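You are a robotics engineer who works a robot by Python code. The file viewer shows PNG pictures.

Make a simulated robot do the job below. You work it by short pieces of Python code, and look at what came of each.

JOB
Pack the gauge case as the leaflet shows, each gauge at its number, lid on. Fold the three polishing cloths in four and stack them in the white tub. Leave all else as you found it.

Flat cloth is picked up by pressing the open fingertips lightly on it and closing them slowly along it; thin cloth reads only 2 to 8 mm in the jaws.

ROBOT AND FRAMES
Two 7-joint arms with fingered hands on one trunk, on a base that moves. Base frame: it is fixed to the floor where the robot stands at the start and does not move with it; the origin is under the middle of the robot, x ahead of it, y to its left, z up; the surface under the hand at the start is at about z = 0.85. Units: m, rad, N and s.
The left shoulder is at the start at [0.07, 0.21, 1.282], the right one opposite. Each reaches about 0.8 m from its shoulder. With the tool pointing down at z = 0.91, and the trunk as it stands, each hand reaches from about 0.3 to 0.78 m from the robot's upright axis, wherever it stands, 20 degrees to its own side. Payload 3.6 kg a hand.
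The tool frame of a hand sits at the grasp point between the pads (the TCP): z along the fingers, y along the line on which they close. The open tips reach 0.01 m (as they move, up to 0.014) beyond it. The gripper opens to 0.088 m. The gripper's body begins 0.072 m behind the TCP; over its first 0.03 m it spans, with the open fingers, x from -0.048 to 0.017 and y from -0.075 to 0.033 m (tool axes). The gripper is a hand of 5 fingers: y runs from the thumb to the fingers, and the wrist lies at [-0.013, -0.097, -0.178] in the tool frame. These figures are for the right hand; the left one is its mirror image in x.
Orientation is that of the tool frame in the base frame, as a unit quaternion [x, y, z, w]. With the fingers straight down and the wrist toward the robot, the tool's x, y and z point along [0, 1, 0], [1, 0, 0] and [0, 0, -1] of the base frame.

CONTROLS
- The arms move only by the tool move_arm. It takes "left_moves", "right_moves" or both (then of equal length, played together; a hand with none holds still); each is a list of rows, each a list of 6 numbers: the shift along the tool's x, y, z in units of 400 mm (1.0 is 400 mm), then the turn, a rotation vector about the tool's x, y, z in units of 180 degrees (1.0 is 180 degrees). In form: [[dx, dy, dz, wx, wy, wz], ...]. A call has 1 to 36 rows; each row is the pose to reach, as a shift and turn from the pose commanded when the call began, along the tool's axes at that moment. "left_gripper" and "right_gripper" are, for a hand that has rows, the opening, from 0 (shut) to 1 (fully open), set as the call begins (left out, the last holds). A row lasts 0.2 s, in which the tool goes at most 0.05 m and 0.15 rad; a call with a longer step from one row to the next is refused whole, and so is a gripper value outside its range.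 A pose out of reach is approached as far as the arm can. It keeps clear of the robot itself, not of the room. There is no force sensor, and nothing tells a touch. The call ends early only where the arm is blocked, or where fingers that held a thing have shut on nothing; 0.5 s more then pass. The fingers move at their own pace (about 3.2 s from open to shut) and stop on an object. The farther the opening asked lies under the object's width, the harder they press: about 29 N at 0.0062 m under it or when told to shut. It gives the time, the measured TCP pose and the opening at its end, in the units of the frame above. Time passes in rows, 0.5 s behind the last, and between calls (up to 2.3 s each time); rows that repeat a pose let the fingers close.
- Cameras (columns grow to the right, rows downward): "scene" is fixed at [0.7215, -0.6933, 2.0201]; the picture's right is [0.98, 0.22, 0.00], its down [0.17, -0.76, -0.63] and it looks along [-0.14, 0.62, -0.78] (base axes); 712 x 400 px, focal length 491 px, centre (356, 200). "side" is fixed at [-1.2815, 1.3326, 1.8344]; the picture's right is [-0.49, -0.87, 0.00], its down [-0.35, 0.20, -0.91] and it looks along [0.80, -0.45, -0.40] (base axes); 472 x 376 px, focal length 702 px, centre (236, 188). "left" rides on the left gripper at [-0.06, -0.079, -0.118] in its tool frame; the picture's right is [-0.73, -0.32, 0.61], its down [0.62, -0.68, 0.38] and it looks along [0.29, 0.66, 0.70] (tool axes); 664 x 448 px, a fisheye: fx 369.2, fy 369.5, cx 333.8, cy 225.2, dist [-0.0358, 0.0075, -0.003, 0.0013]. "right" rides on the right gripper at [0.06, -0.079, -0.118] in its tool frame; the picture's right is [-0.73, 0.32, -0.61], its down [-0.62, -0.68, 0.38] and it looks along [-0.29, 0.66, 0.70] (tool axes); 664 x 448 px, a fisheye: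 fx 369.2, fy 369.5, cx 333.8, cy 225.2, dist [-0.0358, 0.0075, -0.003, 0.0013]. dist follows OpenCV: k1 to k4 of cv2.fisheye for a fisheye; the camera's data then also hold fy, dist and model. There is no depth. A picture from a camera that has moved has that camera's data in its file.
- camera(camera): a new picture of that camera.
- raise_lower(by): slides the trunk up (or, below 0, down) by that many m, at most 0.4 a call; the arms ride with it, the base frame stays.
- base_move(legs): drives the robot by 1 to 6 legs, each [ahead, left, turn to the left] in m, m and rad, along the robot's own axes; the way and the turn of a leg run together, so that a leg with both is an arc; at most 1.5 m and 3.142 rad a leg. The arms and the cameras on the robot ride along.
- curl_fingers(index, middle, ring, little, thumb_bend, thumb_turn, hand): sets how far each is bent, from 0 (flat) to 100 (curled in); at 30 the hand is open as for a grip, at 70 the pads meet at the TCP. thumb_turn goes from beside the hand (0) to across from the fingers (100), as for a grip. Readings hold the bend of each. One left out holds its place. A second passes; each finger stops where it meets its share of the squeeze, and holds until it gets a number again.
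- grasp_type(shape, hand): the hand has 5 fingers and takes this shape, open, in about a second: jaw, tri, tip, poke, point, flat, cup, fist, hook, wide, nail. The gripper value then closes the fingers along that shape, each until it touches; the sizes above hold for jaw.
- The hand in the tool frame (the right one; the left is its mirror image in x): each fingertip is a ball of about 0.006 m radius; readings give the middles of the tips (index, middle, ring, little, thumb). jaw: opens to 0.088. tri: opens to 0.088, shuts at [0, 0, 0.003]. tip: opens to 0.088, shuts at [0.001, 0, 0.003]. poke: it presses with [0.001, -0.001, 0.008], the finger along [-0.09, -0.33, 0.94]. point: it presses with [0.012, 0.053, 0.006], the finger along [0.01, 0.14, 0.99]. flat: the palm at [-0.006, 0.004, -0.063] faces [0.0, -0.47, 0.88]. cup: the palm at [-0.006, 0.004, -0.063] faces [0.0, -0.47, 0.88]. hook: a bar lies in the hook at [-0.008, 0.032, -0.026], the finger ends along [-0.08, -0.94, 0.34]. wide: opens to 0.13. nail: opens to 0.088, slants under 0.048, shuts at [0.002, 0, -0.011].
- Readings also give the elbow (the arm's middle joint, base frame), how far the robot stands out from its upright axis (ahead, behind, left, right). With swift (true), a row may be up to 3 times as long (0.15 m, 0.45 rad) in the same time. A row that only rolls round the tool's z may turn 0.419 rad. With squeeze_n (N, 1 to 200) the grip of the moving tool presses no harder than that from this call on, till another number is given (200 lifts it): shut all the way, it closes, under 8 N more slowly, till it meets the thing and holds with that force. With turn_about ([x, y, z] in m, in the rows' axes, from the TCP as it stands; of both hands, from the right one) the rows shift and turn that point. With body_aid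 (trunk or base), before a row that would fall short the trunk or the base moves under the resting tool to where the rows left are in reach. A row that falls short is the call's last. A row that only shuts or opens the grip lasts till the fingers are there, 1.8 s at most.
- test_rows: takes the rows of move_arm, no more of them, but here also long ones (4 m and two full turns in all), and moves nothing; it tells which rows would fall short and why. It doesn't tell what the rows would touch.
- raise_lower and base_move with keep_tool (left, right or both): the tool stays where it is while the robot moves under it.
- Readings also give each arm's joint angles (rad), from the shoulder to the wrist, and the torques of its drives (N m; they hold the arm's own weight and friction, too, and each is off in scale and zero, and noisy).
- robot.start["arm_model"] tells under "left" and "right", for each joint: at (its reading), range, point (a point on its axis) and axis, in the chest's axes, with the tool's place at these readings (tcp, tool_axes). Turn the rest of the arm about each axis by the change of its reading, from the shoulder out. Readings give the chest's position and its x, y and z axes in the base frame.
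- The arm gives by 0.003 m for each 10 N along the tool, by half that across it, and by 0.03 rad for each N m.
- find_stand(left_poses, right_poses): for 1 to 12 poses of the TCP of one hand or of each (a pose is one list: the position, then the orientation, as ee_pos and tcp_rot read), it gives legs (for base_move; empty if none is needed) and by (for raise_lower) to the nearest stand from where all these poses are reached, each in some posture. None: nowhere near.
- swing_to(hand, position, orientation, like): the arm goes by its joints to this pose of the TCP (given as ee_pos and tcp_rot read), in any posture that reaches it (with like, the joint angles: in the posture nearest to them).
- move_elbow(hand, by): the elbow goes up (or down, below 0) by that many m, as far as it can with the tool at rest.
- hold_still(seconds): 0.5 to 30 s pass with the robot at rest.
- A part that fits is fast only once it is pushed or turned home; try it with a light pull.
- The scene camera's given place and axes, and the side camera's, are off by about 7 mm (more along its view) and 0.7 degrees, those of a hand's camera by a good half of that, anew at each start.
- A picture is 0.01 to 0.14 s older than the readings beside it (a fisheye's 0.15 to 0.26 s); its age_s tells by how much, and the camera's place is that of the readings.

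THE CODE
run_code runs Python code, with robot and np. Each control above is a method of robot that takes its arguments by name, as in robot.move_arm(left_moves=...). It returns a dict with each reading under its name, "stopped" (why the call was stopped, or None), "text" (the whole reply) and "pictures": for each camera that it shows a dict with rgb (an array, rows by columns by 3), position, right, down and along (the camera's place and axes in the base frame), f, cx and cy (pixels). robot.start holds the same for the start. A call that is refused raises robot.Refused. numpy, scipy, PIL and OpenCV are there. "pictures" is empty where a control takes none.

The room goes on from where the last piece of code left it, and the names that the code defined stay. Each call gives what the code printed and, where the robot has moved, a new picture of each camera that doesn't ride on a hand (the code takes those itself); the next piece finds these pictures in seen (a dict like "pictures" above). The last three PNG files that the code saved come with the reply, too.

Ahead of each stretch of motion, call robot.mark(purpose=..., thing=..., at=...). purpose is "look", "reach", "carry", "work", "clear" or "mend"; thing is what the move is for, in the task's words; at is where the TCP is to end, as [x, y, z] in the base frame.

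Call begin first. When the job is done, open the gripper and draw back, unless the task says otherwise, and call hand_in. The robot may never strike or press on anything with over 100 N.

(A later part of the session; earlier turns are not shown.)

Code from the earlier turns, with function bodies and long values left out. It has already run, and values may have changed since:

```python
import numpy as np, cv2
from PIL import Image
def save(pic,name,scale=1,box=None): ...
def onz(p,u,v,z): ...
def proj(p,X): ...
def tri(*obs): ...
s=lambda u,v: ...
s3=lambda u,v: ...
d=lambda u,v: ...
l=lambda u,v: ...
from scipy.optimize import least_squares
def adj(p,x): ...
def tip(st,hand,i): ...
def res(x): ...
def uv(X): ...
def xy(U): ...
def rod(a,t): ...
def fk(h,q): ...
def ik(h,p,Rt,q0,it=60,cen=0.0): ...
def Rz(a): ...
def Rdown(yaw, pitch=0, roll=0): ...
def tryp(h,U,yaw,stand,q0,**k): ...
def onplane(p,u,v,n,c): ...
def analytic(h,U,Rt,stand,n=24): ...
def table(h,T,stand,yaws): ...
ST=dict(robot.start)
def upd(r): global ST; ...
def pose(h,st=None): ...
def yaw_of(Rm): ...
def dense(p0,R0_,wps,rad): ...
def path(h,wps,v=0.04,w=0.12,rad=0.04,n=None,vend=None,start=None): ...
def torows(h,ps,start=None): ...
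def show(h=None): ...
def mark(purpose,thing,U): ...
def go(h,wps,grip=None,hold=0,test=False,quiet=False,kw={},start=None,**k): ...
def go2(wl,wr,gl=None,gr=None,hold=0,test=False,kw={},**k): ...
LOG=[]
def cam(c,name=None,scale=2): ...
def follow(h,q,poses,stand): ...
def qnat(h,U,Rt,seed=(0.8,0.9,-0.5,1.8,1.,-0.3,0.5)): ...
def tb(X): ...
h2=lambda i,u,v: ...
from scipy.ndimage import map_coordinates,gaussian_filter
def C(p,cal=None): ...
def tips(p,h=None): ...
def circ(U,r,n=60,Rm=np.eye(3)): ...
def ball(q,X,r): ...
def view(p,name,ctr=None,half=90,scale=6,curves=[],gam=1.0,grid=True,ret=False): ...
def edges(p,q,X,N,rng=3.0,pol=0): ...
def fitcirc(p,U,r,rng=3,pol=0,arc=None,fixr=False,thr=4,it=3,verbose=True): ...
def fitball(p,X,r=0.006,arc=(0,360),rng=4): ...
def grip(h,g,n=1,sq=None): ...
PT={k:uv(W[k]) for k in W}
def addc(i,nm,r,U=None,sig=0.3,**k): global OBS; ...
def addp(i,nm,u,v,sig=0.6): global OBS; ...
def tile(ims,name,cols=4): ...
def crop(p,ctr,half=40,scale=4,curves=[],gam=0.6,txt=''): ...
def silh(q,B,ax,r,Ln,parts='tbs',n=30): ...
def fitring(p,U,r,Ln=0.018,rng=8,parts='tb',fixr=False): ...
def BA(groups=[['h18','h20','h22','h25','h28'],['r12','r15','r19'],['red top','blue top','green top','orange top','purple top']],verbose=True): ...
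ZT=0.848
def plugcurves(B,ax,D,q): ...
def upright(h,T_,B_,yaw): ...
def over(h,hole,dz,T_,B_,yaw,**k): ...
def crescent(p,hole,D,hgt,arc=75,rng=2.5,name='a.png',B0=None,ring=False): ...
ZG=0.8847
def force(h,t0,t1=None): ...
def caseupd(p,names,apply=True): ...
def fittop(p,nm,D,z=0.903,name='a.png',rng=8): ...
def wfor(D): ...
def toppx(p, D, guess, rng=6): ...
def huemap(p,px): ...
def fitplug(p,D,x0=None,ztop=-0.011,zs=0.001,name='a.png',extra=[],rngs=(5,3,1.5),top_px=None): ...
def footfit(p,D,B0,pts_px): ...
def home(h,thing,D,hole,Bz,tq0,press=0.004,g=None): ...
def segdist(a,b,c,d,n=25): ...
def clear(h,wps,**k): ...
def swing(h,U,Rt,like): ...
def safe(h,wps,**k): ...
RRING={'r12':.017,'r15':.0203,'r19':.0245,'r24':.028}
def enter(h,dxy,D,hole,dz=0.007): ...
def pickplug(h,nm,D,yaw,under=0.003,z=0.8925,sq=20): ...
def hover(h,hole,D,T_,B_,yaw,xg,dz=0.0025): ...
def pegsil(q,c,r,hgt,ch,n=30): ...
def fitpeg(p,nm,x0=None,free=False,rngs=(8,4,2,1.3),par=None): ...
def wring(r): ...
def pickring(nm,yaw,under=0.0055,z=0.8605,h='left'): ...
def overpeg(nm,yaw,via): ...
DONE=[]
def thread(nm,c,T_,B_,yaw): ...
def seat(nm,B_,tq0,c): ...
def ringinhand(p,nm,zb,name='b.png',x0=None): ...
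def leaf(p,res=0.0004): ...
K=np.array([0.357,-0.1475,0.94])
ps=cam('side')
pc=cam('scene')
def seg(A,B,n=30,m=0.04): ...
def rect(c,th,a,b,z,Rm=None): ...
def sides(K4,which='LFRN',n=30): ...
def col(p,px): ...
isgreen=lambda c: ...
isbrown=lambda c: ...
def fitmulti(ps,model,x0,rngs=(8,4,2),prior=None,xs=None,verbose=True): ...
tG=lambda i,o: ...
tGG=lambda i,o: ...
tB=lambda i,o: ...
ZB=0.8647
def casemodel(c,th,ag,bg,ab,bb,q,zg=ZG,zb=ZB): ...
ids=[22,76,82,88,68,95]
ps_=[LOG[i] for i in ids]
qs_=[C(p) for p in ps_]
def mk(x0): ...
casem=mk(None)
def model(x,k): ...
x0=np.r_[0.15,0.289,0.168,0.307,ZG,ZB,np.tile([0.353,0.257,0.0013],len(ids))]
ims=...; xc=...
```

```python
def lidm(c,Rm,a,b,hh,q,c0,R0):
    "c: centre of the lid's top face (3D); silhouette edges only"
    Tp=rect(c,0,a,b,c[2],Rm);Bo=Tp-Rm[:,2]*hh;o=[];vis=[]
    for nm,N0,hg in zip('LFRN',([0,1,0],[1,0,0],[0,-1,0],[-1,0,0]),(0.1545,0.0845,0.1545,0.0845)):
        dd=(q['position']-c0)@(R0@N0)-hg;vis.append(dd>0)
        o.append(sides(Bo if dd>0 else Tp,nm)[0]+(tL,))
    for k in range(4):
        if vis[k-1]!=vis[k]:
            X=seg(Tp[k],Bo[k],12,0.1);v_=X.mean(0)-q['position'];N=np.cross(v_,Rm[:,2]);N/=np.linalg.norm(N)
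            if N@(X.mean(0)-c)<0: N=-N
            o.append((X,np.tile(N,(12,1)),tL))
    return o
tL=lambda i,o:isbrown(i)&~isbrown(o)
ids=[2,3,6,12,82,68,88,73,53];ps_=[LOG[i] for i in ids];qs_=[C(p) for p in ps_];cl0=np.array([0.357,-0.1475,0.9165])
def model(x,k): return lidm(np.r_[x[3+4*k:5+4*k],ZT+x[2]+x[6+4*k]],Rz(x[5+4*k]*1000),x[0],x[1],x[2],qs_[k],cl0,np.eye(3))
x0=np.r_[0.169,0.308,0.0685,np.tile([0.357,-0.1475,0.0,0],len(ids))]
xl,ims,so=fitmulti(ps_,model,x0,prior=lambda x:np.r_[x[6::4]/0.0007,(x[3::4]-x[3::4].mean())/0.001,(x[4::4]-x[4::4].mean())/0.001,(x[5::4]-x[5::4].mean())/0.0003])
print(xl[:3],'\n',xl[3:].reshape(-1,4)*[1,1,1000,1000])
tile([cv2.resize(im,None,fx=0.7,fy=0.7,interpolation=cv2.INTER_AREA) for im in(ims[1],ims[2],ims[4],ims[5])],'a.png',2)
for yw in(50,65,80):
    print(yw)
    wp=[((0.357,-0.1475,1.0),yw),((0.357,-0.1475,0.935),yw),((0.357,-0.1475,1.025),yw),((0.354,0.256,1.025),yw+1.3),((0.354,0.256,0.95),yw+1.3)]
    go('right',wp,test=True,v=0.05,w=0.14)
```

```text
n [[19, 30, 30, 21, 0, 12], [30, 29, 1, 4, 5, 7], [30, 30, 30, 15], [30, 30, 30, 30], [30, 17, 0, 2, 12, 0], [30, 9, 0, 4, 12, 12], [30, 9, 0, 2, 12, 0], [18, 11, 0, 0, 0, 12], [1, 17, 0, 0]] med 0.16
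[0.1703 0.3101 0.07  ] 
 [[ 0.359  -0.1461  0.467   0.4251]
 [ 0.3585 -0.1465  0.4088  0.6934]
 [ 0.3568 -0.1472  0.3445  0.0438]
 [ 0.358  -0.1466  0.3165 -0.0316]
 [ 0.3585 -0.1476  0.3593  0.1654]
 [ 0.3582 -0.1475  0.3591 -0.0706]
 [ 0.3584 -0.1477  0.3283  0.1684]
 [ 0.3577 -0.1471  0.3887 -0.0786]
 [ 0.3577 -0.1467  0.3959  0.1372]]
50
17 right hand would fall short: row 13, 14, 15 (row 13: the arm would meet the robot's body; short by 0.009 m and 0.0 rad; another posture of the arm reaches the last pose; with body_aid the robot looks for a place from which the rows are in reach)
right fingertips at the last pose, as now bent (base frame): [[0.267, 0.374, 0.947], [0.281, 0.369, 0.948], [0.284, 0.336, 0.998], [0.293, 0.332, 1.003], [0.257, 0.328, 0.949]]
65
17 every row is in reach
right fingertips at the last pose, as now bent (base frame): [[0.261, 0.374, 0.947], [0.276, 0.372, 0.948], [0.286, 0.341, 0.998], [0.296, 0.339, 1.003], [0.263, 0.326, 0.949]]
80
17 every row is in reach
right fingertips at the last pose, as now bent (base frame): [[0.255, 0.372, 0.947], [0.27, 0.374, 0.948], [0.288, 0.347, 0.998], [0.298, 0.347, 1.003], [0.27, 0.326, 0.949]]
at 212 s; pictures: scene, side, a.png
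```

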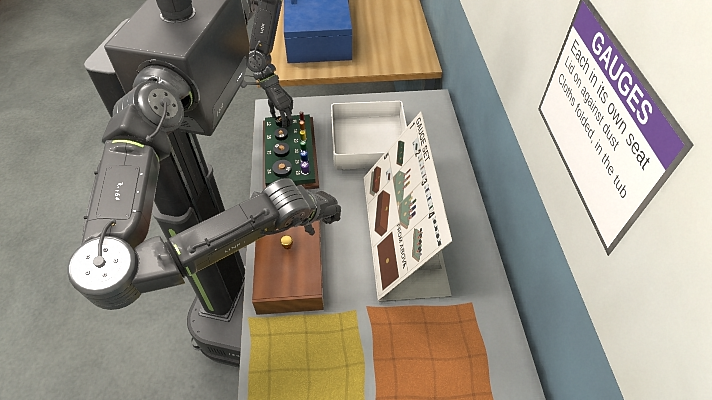

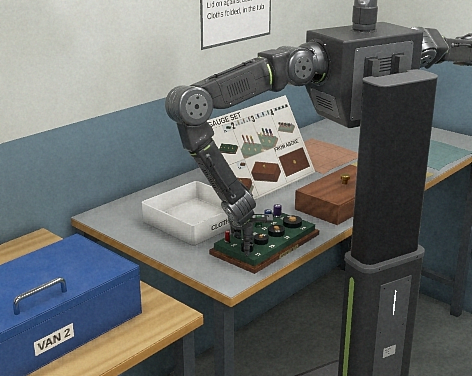

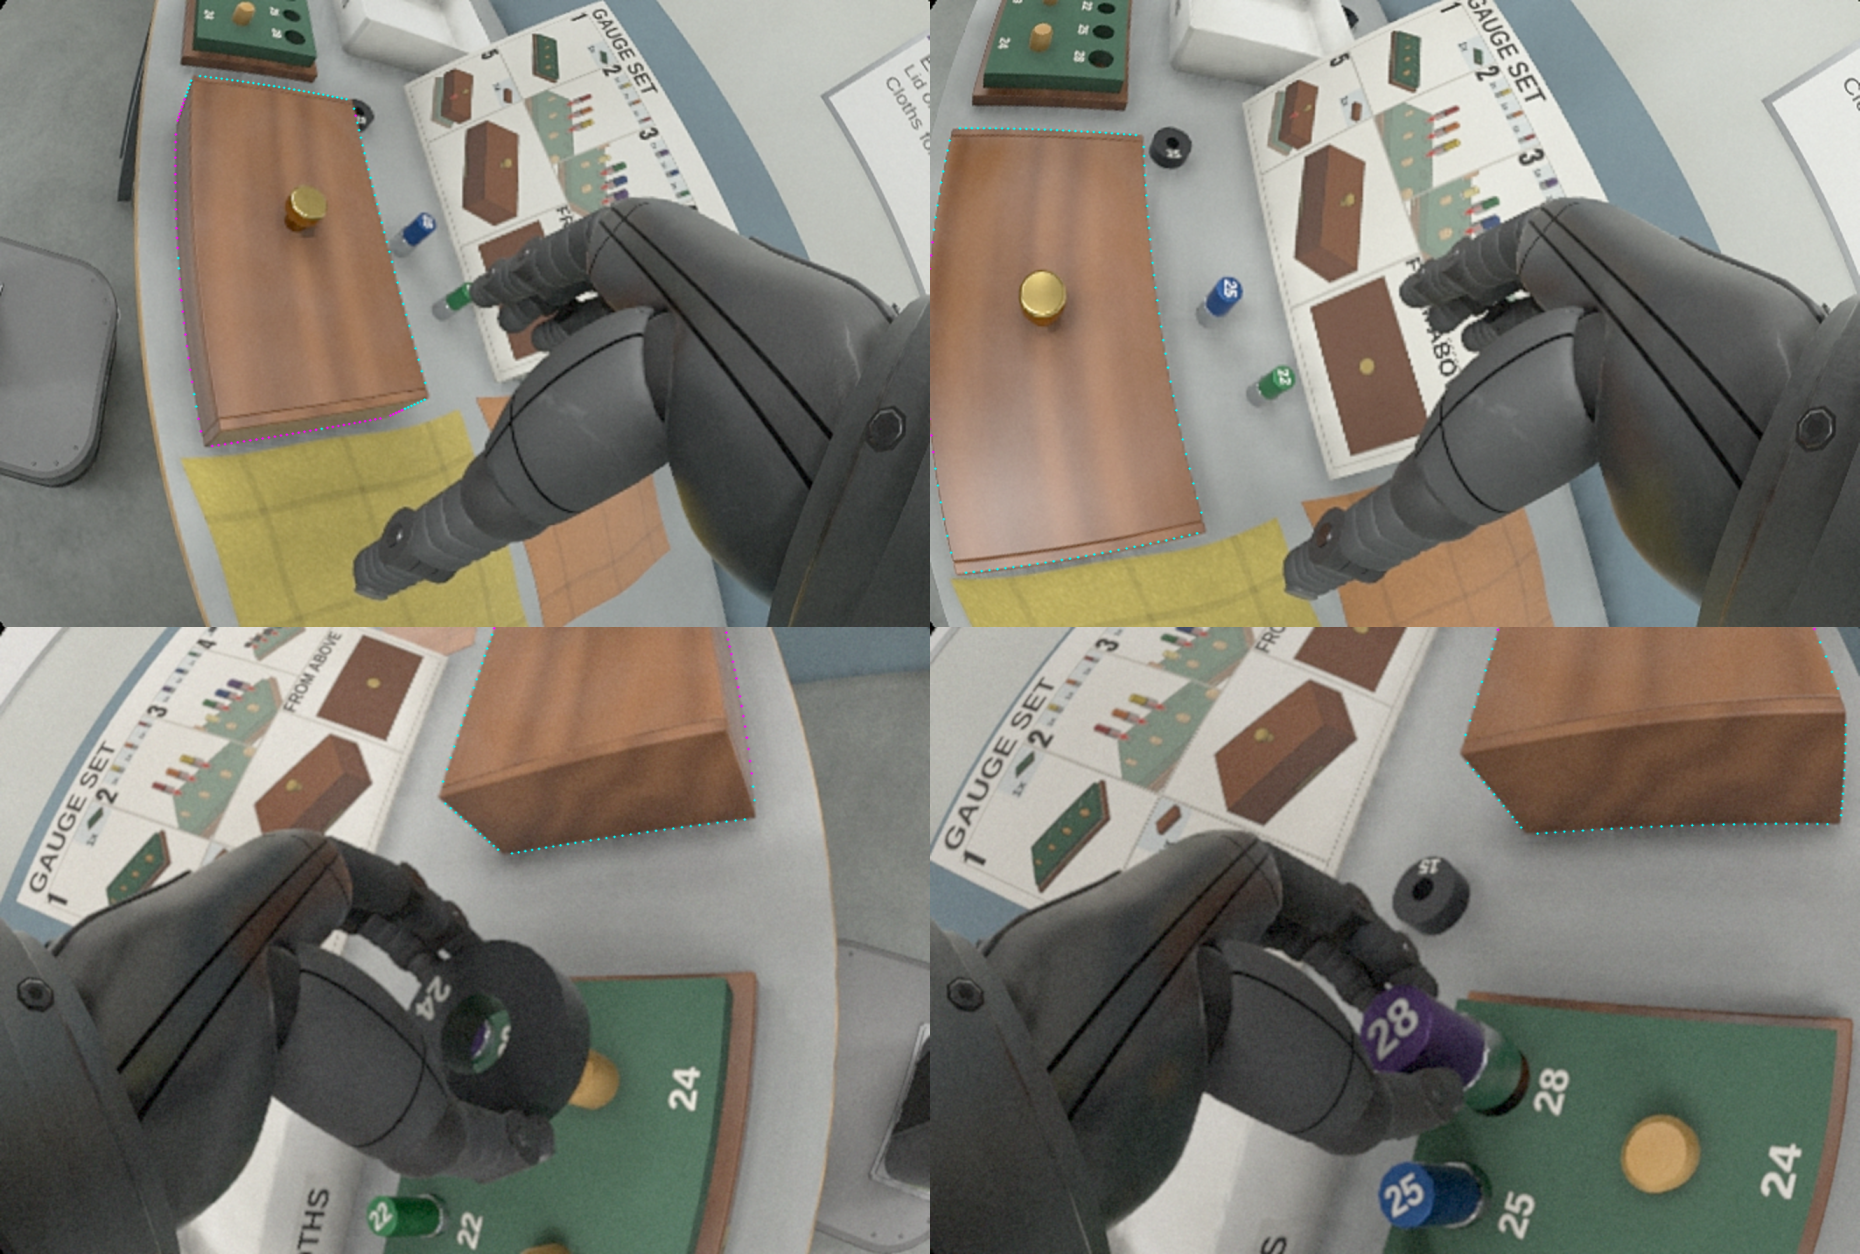

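```python
def fakecam(h,U,Rm):
    p=[p for p in LOG if p['cam']==h][-1];q=C(p);a,R0=pose(h,p['st']);q=dict(q);M=Rm@R0.T
    q['position']=np.array(U)+M@(q['position']-a)
    for k in('right','down','along'): q[k]=M@q[k]
    return q
def preview(h,U,Rm,polys,bg):
    q=fakecam(h,U,Rm);im=bg.copy()
    for Pl,cl in polys:
        for k in range(len(Pl)):
            a=proj(q,seg(Pl[k],Pl[(k+1)%len(Pl)],20,0));cv2.polylines(im,[np.clip(a,-5000,5000).astype(np.int32)],False,cl,1)
    cv2.putText(im,str(np.round(U,2)),(10,20),0,0.5,(255,0,0),1);return im
cc=np.array([0.354,0.256])
polys=[(rect(cc,1.4,0.15,0.29,ZG),(0,255,0)),(rect(cc,1.4,0.17,0.31,ZB),(255,128,0)),(rect(cc,1.4,0.17,0.31,ZG+0.01),(255,0,255)),(rect(cc,1.4,0.17,0.31,ZG+0.08),(255,0,255))]
ims=[]
for U,yw in[((0.33,0.53,0.96),-50),((0.33,0.53,0.96),-70),((0.40,0.53,0.96),-70),((0.33,0.56,0.93),-60),((0.30,0.52,0.94),-45),((0.45,0.55,0.96),-80)]:
    ims.append(preview('left',U,Rdown(yw),polys,LOG[22]['rgb']//2+60))
    go('left',[((0.327,0.366,0.96),-50),(U,yw)],test=True)
tile(ims,'a.png',3)
```

```text
7 every row is in reach
left fingertips at the last pose, as now bent (base frame): [[0.182, 0.582, 0.955], [0.192, 0.592, 0.955], [0.169, 0.624, 1.005], [0.173, 0.633, 1.011], [0.135, 0.621, 0.956]]
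7 every row is in reach
left fingertips at the last pose, as now bent (base frame): [[0.173, 0.577, 0.955], [0.186, 0.583, 0.955], [0.176, 0.62, 1.005], [0.183, 0.628, 1.011], [0.143, 0.629, 0.956]]
7 every row is in reach
left fingertips at the last pose, as now bent (base frame): [[0.24, 0.597, 0.955], [0.253, 0.603, 0.955], [0.243, 0.64, 1.005], [0.25, 0.648, 1.011], [0.21, 0.649, 0.956]]
8 left hand would fall short: row 8 (row 8: joint 7 at its end (1 is at the shoulder); short by 0.006 m and 0.0 rad; another posture of the arm reaches the last pose; with body_aid the robot looks for a place from which the rows are in reach)
left fingertips at the last pose, as now bent (base frame): [[0.169, 0.608, 0.925], [0.181, 0.616, 0.925], [0.164, 0.651, 0.975], [0.17, 0.66, 0.981], [0.13, 0.654, 0.926]]
7 every row is in reach
left fingertips at the last pose, as now bent (base frame): [[0.158, 0.566, 0.935], [0.167, 0.577, 0.935], [0.142, 0.606, 0.985], [0.145, 0.616, 0.991], [0.108, 0.6, 0.936]]
9 left hand would fall short: row 7, 8, 9 (row 7: joint 1, 7 at its end (1 is at the shoulder); short by 0.005 m and 0.017 rad; another posture of the arm reaches the last pose; with body_aid the robot looks for a place from which the rows are in reach)
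left fingertips at the last pose, as now bent (base frame): [[0.278, 0.629, 0.955], [0.292, 0.633, 0.955], [0.288, 0.671, 1.005], [0.296, 0.678, 1.011], [0.257, 0.686, 0.956]]
at 212 s; pictures: scene, side, a.png
```

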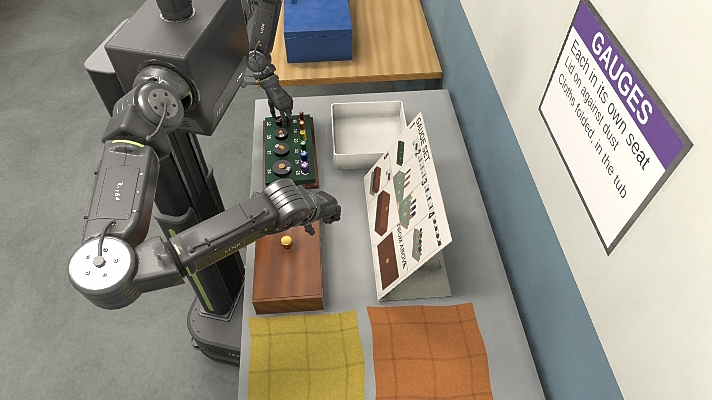

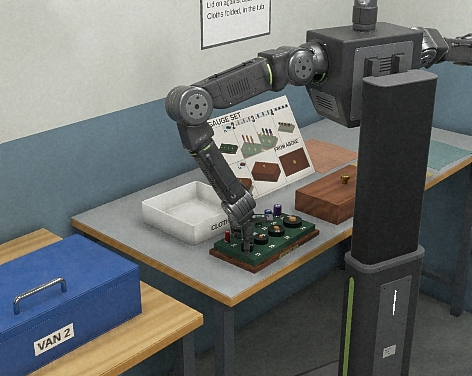

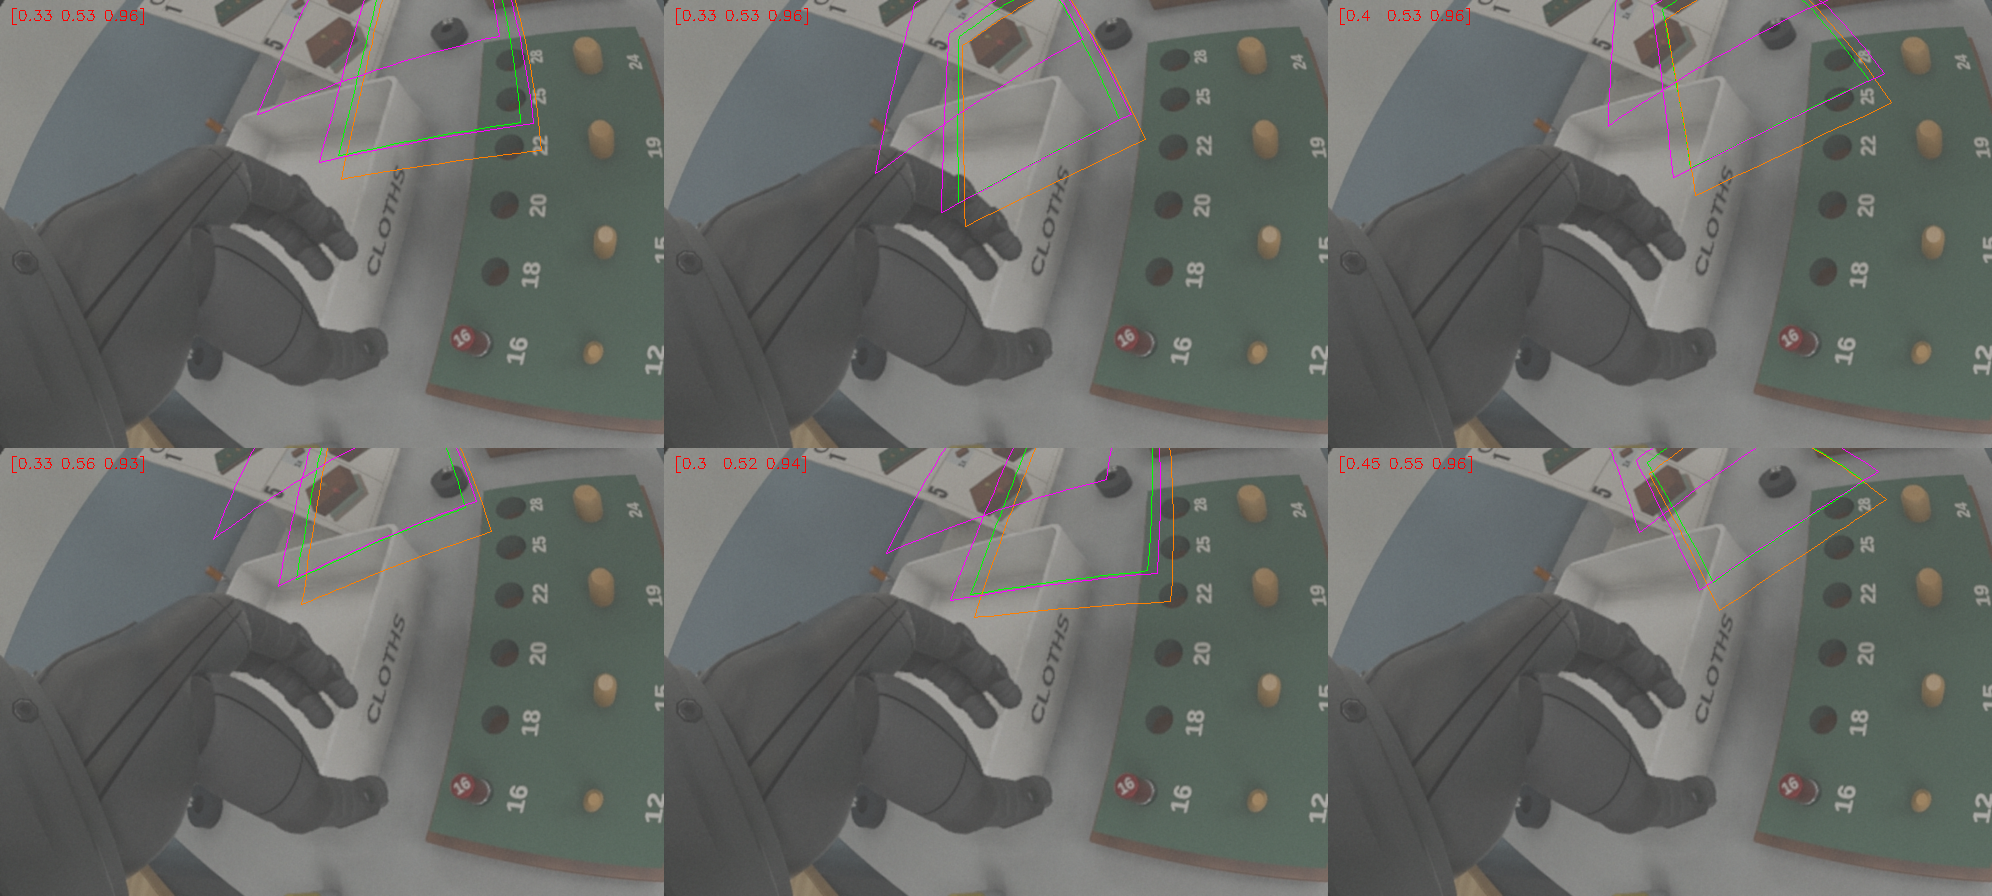

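```python
YL=68;KN=np.array([0.358,-0.147])
mark('reach','lid',np.r_[KN,0.935])
a,Rm=pose('left')
wl=[((a[0],a[1],0.955),Rm),((0.31,0.50,0.98),-58)];wr=[((0.375,-0.165,1.04),YL-4),((KN[0],KN[1],0.985),YL)]
go2(wl,wr,test=True,rad=0.025)
go2(wl,wr,gr=0.058/0.088,rad=0.025)
pl=cam('left','l.png');pr=cam('right','r.png')
```

```text
7 every row is in reach
left fingertips at the last pose, as now bent (base frame): [[0.168, 0.545, 0.975], [0.18, 0.554, 0.975], [0.162, 0.588, 1.025], [0.167, 0.597, 1.031], [0.128, 0.59, 0.976]]
right fingertips at the last pose, as now bent (base frame): [[0.38, -0.011, 0.981], [0.395, -0.013, 0.982], [0.407, -0.043, 1.032], [0.416, -0.045, 1.037], [0.384, -0.059, 0.983]]
left uvz [0.3181 0.4411 0.9676] yaw -54.3 z-axis [-0.0125 -0.0223 -0.9997] grip 0.0441 q [-0.195, 1.74, -1.691, 1.979, -1.909, -0.819, 2.646] elbow [0.369 0.544 1.42 ]
right uvz [ 0.3825 -0.1715  1.0489] yaw 62.4 z-axis [-0.0008 -0.0019 -1.    ] grip 0.0573 q [0.421, 1.272, -1.035, 2.365, 1.218, -0.782, -0.459] elbow [ 0.128 -0.443  1.299]
t 213.6 base [0.1214, 0.1096, -0.002] chest [0.1235, 0.1112, 1.3967] stopped stopped in row 5 (left hand): the held thing left the tool; the commanded pose is now the measured one
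Traceback (most recent call last):
  File "code104", line 6, in <module>
    go2(wl,wr,gr=0.058/0.088,rad=0.025)
    ~~~^^^^^^^^^^^^^^^^^^^^^^^^^^^^^^^^
  File "code9", line 78, in go2
    if r['stopped']: raise RuntimeError('stopped: '+str(r['stopped']))
                     ^^^^^^^^^^^^^^^^^^^^^^^^^^^^^^^^^^^^^^^^^^^^^^^^^
RuntimeError: stopped: stopped in row 5 (left hand): the held thing left the tool; the commanded pose is now the measured one
at 214 s; pictures: scene, side
```

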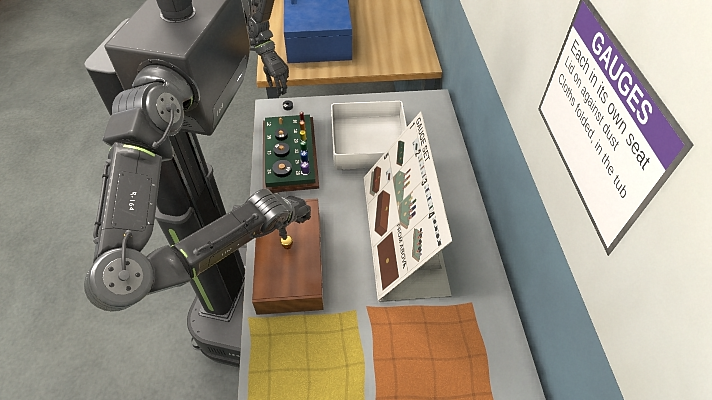

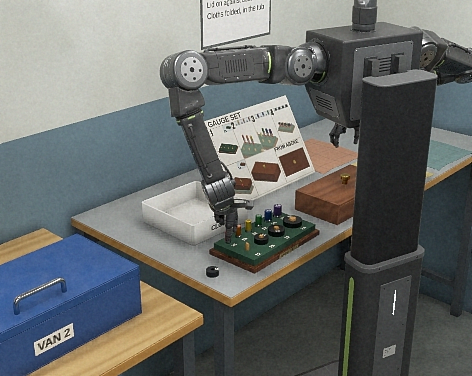

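```python
print(ST['text'] if 'text' in ST else {k:v for k,v in ST.items() if 'left' in k})
pl=cam('left','l.png');ps=cam('side');pc=cam('scene')
tile([crop(ps,(240,250),(60,45),7,[],0.7),crop(pc,(290,130),(60,45),7,[],0.7)],'a.png',2)
save(LOG[97],'b.png',2)
```

```text
t: 213.6
left_ee_pos: [0.1752, 0.5148, 0.9676]
left_tcp_rot: [0.896, 0.444, -0.008, 0.01]
left_grip_width: 0.0441
left_shape: tri
left_bend: [50.0, 50.0, 95.0, 96.0, 50.0, 100.0]
left_fingertips: [[-0.0073, 0.0292, 0.0031], [0.0067, 0.0281, 0.0033], [0.0209, -0.006, -0.0469], [0.031, -0.0075, -0.0519], [0.0009, -0.0292, 0.0022]]
left_joint angles: [-0.195, 1.74, -1.691, 1.979, -1.909, -0.819, 2.646]
left_joint torques: [0.13, 15.27, -2.5, 0.52, -0.04, -0.39, -0.18]
left_elbow: [0.194, 0.628, 1.42]
right_ee_pos: [0.4159, -0.0522, 1.0489]
right_tcp_rot: [0.092, 0.996, -0.001, 0.0]
right_grip_width: 0.0573
right_shape: tri
right_bend: [43.0, 44.0, 95.0, 96.0, 45.0, 99.0]
right_fingertips: [[0.008, 0.0348, 0.0045], [-0.0063, 0.0344, 0.0031], [-0.0204, -0.0055, -0.0476], [-0.0314, -0.0072, -0.0523], [0.0006, -0.0361, 0.0021]]
right_joint angles: [0.421, 1.272, -1.035, 2.365, 1.218, -0.782, -0.459]
right_joint torques: [5.26, 5.83, 4.04, 2.03, 0.33, 0.11, -0.02]
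right_elbow: [0.252, -0.386, 1.299]
left joints allow a turn about the tool's z of: [0.873, -1.571]
right joints allow a turn about the tool's z of: [0.524, -3.84]
trunk travel left (down, up): [-0.933, 0.007]
robot x, y, heading: [0.1214, 0.1096, -0.002]
stands out: [0.35, 0.27, 0.58, 0.56]
chest position: [0.1235, 0.1112, 1.3967]
chest axes: [[1.0, -0.0015, -0.0007], [0.0015, 1.0, -0.0006], [0.0007, 0.0006, 1.0]]
stopped in row 5 (left hand): the held thing left the tool; the commanded pose is now the measured one
at 214 s; pictures: l.png, a.png, b.png
```

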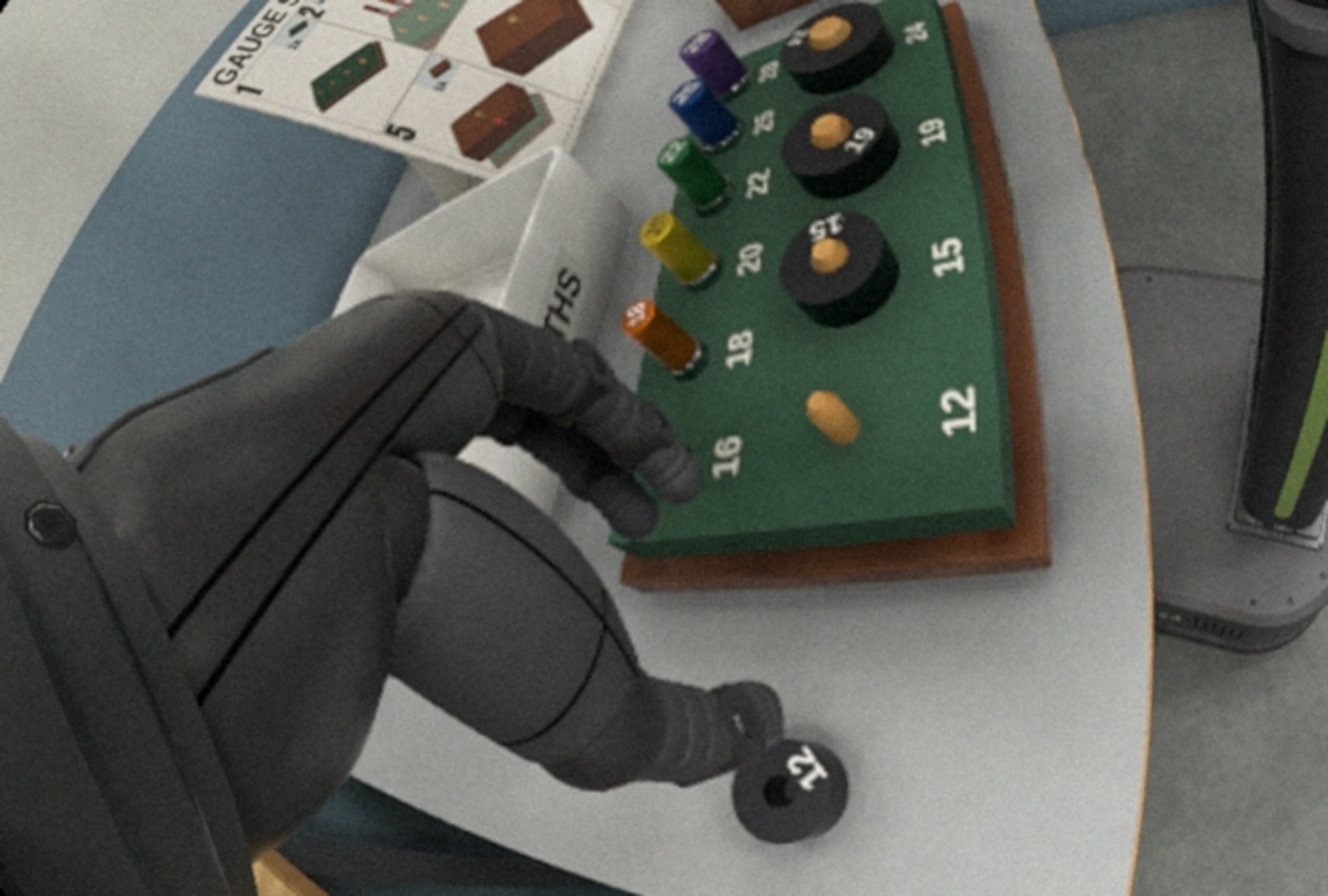

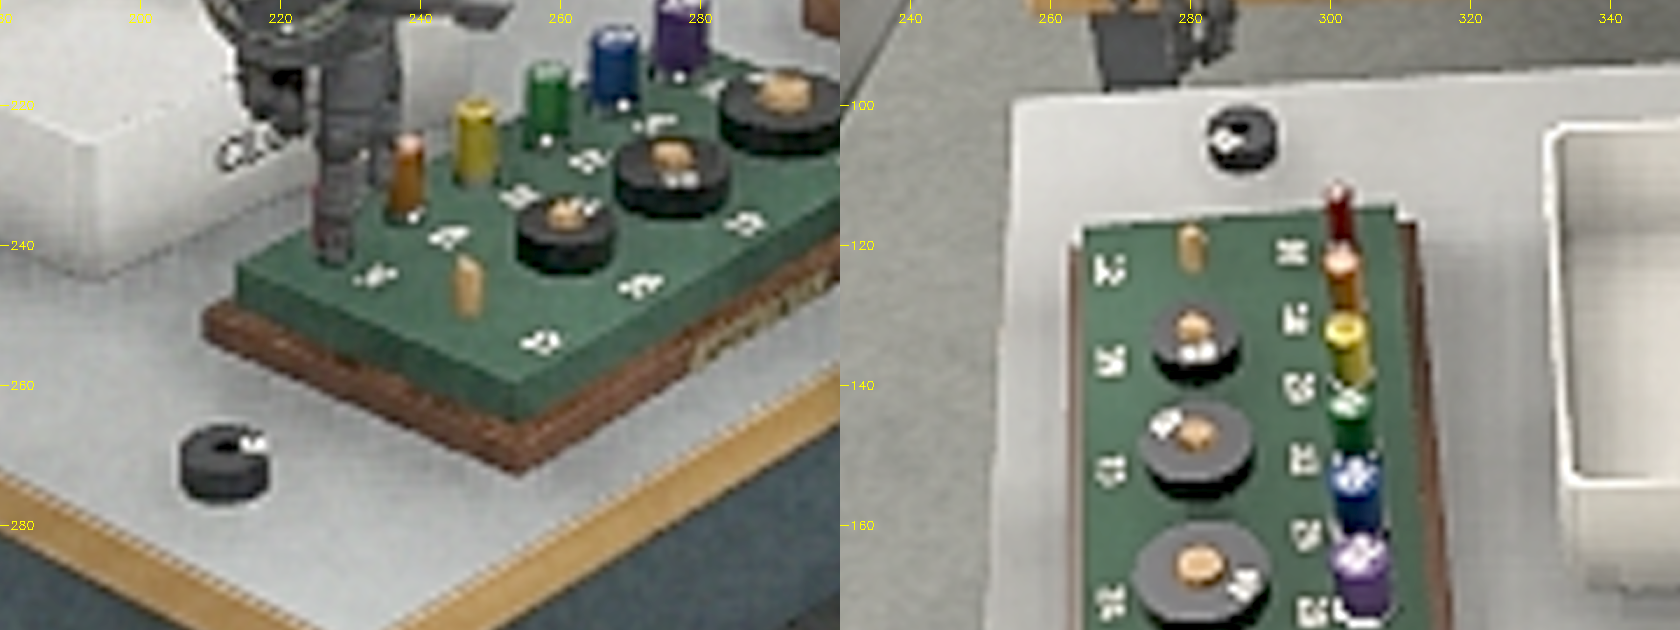

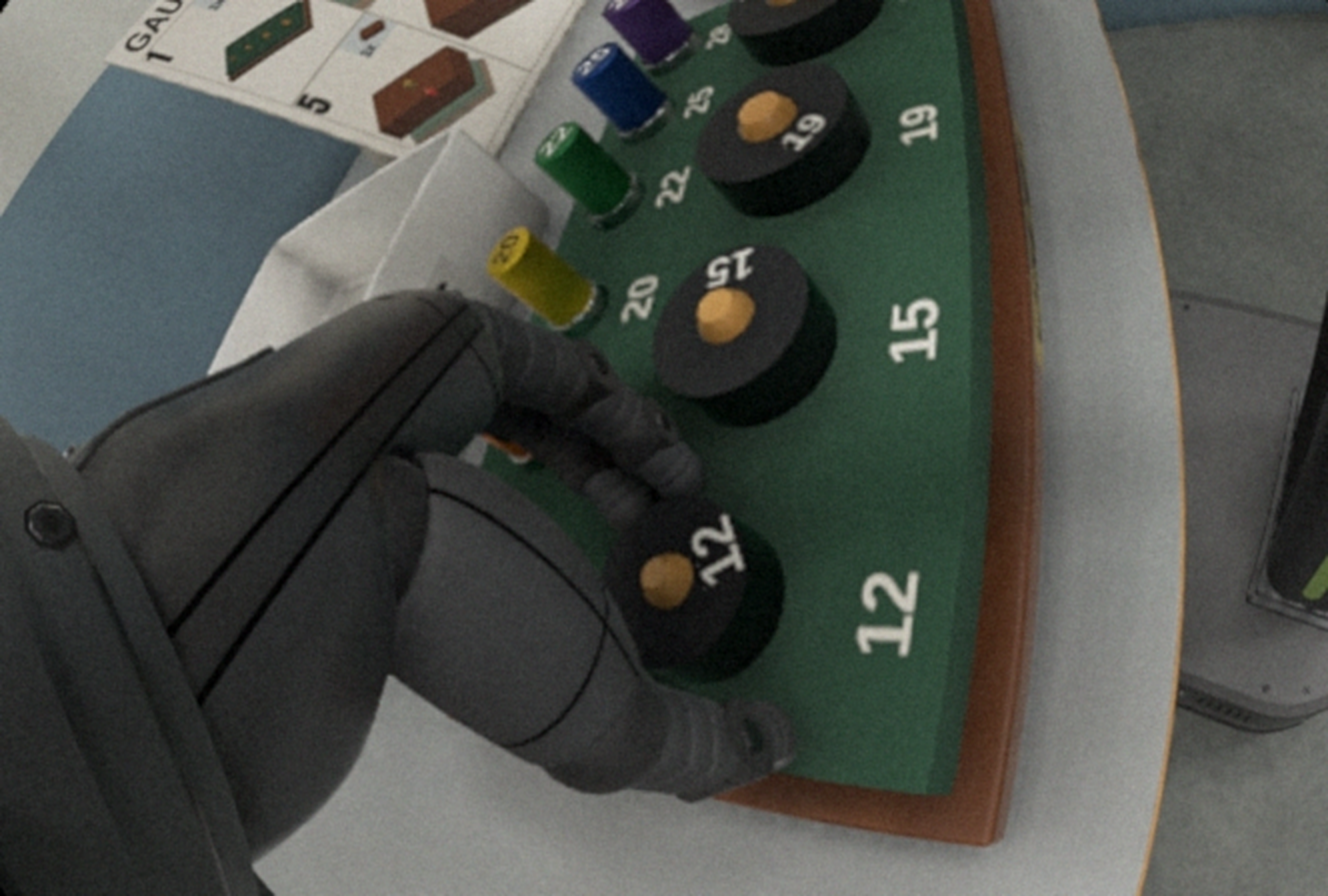

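```python
q=C(pl);U=onz(q,394,396,ZT+0.0165);print(U)
U,r_=fitring(pl,U,0.0177,Ln=0.0165,rng=6)
PT['r12']=U
x,im=fitpeg(pl,'p12',rngs=(10,5,3,1.5))
tile([crop(pl,U,(45,45),6,[circ(U,r_),circ(U-[0,0,0.0165],r_),circ(U,0.006)],0.6),cv2.resize(im,(540,540))],'a.png',2)
for yw in(-54,-45,-35,-25):
    print(yw);go('left',[((U[0],U[1],0.91),yw),((U[0],U[1],0.86),yw),((U[0],U[1],0.955),yw),((0.3265,0.366,0.965),-50)],test=True)
```

```text
[0.3407 0.4839 0.8645]
ring [0.3446 0.4837] dia 0.0361 48 med 0.12
100 p12 [0.3274 0.3648 0.0059 0.021  0.0028] 90 med 0.26
-54
9 every row is in reach
left fingertips at the last pose, as now bent (base frame): [[0.226, 0.424, 0.962], [0.233, 0.436, 0.962], [0.212, 0.466, 1.012], [0.217, 0.475, 1.017], [0.182, 0.461, 0.963]]
-45
9 every row is in reach
left fingertips at the last pose, as now bent (base frame): [[0.226, 0.424, 0.962], [0.233, 0.436, 0.962], [0.212, 0.466, 1.012], [0.217, 0.475, 1.017], [0.182, 0.461, 0.963]]
-35
10 every row is in reach
left fingertips at the last pose, as now bent (base frame): [[0.226, 0.424, 0.962], [0.233, 0.436, 0.962], [0.212, 0.466, 1.012], [0.217, 0.475, 1.017], [0.182, 0.461, 0.963]]
-25
12 every row is in reach
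left fingertips at the last pose, as now bent (base frame): [[0.226, 0.424, 0.962], [0.233, 0.436, 0.962], [0.212, 0.466, 1.012], [0.217, 0.475, 1.017], [0.182, 0.461, 0.963]]
at 214 s; pictures: scene, side, a.png
```

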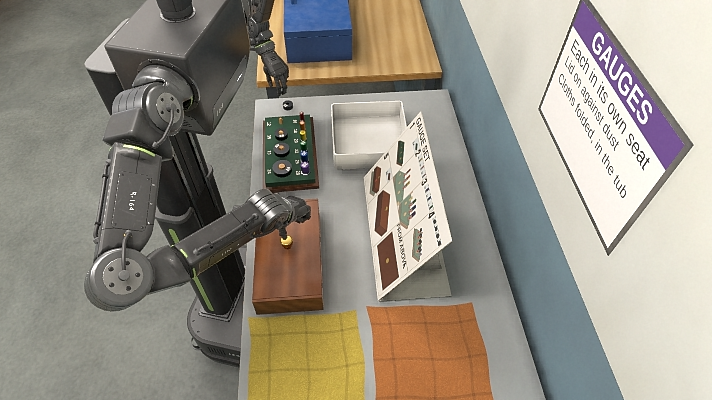

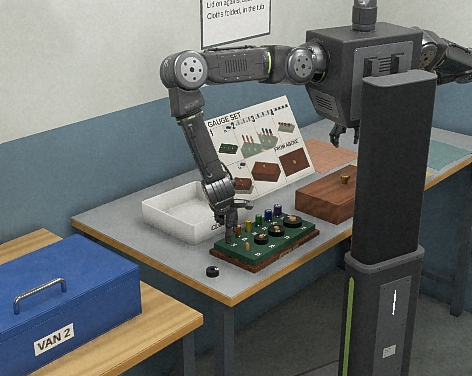

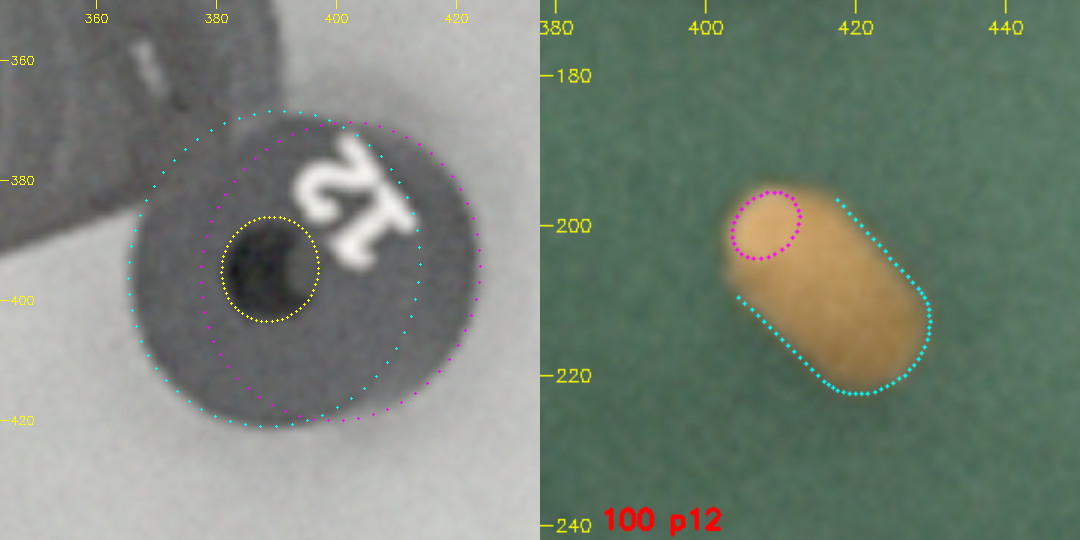

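```python
DONE.remove('p12')
PT['r12']=np.array([0.3446,0.4835,0.8645]);PT['p12'][:2]=[0.3265,0.3661]
mark('mend','ring gauge 12',np.r_[PT['r12'][:2],0.86])
w_,c_=wring(RRING['r12']);Rm=Rdown(-45);U=np.r_[PT['r12'][:2],0.860]-Rm@[0,c_,0]
safe('left',[(U+[0,0,0.05],Rm),(U,Rm)],grip=0.051/0.088,v=0.03,vend=(0.015,0.03),rad=0.025)
p0=cam('left');U2,r2=fitring(p0,PT['r12'],0.0177,Ln=0.0165,rng=5,fixr=True)
X=PT['r12'];Image.fromarray(crop(p0,X,(85,65),5,[circ(X,0.0177),circ(X-[0,0,0.0165],0.0177),circ(X,0.006)],0.5)).save('a.png')
```

```text
left uvz [0.3447 0.4841 0.86  ] yaw -45.0 z-axis [ 0.0019  0.0005 -1.    ] grip 0.0483 q [-0.169, 1.415, -1.648, 1.515, -1.852, -0.838, 2.864] elbow [0.351 0.54  1.322]
t 215.4 base [0.1213, 0.1096, -0.002] chest [0.1235, 0.1112, 1.3967] stopped None
ring [0.3456 0.4836] dia 0.0354 49 med 0.50
at 215 s; pictures: scene, side, a.png
```

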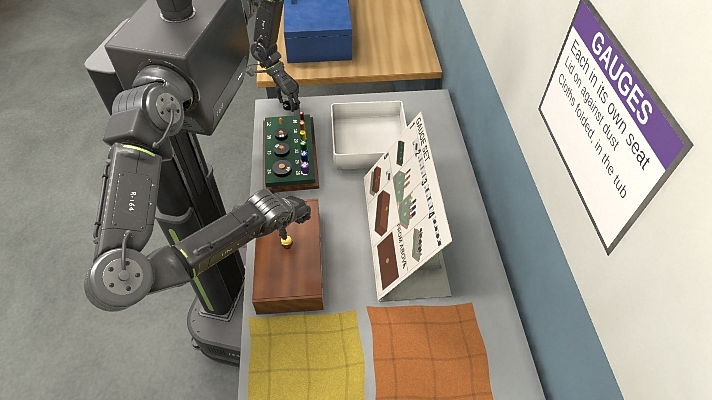

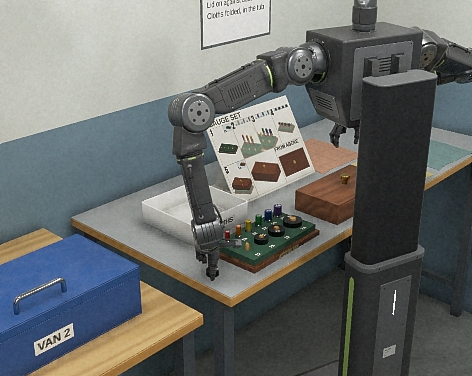

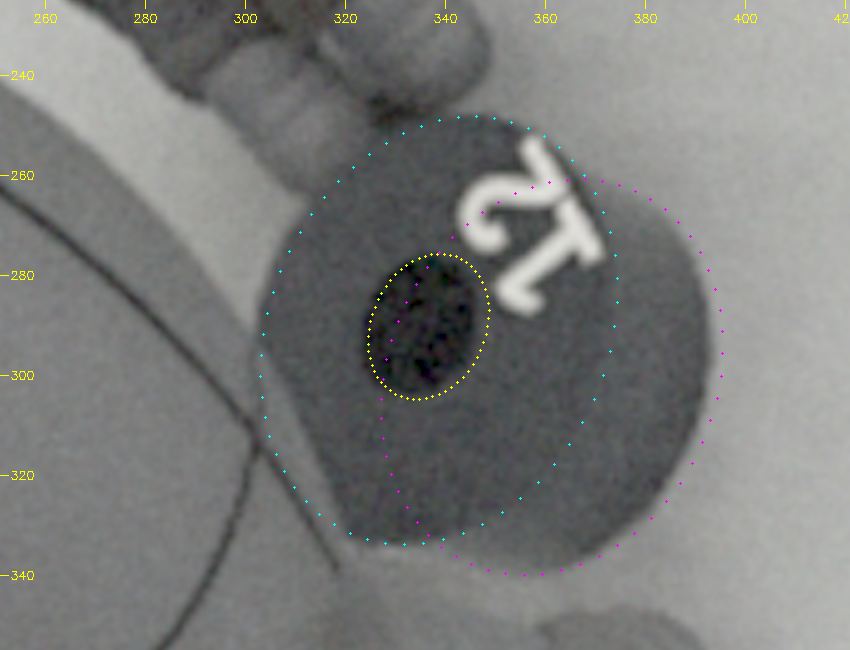

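```python
grip('left',(w_-0.0055)/0.088,sq=26);zg=pose('left')[0][2]
a,Rm=pose('left')
mark('mend','ring gauge 12',np.r_[PT['p12'][:2],0.897])
safe('left',[((a[0],a[1],0.94),Rm),((0.3265,0.3661,0.945),-50)],v=0.03,rad=0.03)
p=cam('left');p=cam('left','l.png')
x,im=fitpeg(p,'p12',rngs=(6,3,1.5));Image.fromarray(im).save('a.png')
T_,B_=ringinhand(p,'r12',zg-ZT)
```

```text
t 217.1 grip 0.027 tips [[-0.0066, 0.0203, 0.0024], [0.0082, 0.0198, 0.0024], [0.0003, -0.0214, 0.0012]] stopped None [0.3442 0.4836 0.8603]
left uvz [0.3271 0.3664 0.9447] yaw -50.0 z-axis [ 0.0004 -0.002  -1.    ] grip 0.0276 q [-0.173, 1.62, -1.621, 2.14, -1.506, -0.735, 2.257] elbow [0.364 0.545 1.383]
t 220.2 base [0.1213, 0.1096, -0.002] chest [0.1236, 0.1111, 1.3967] stopped None
105 p12 [0.3274 0.3645 0.0059 0.021  0.0028] 66 med 0.21
ring in hand [-0.0001 -0.0013  0.0123] tilt [ 1.5894 -0.1232] 97
at 220 s; pictures: scene, side, l.png, a.png, b.png
```

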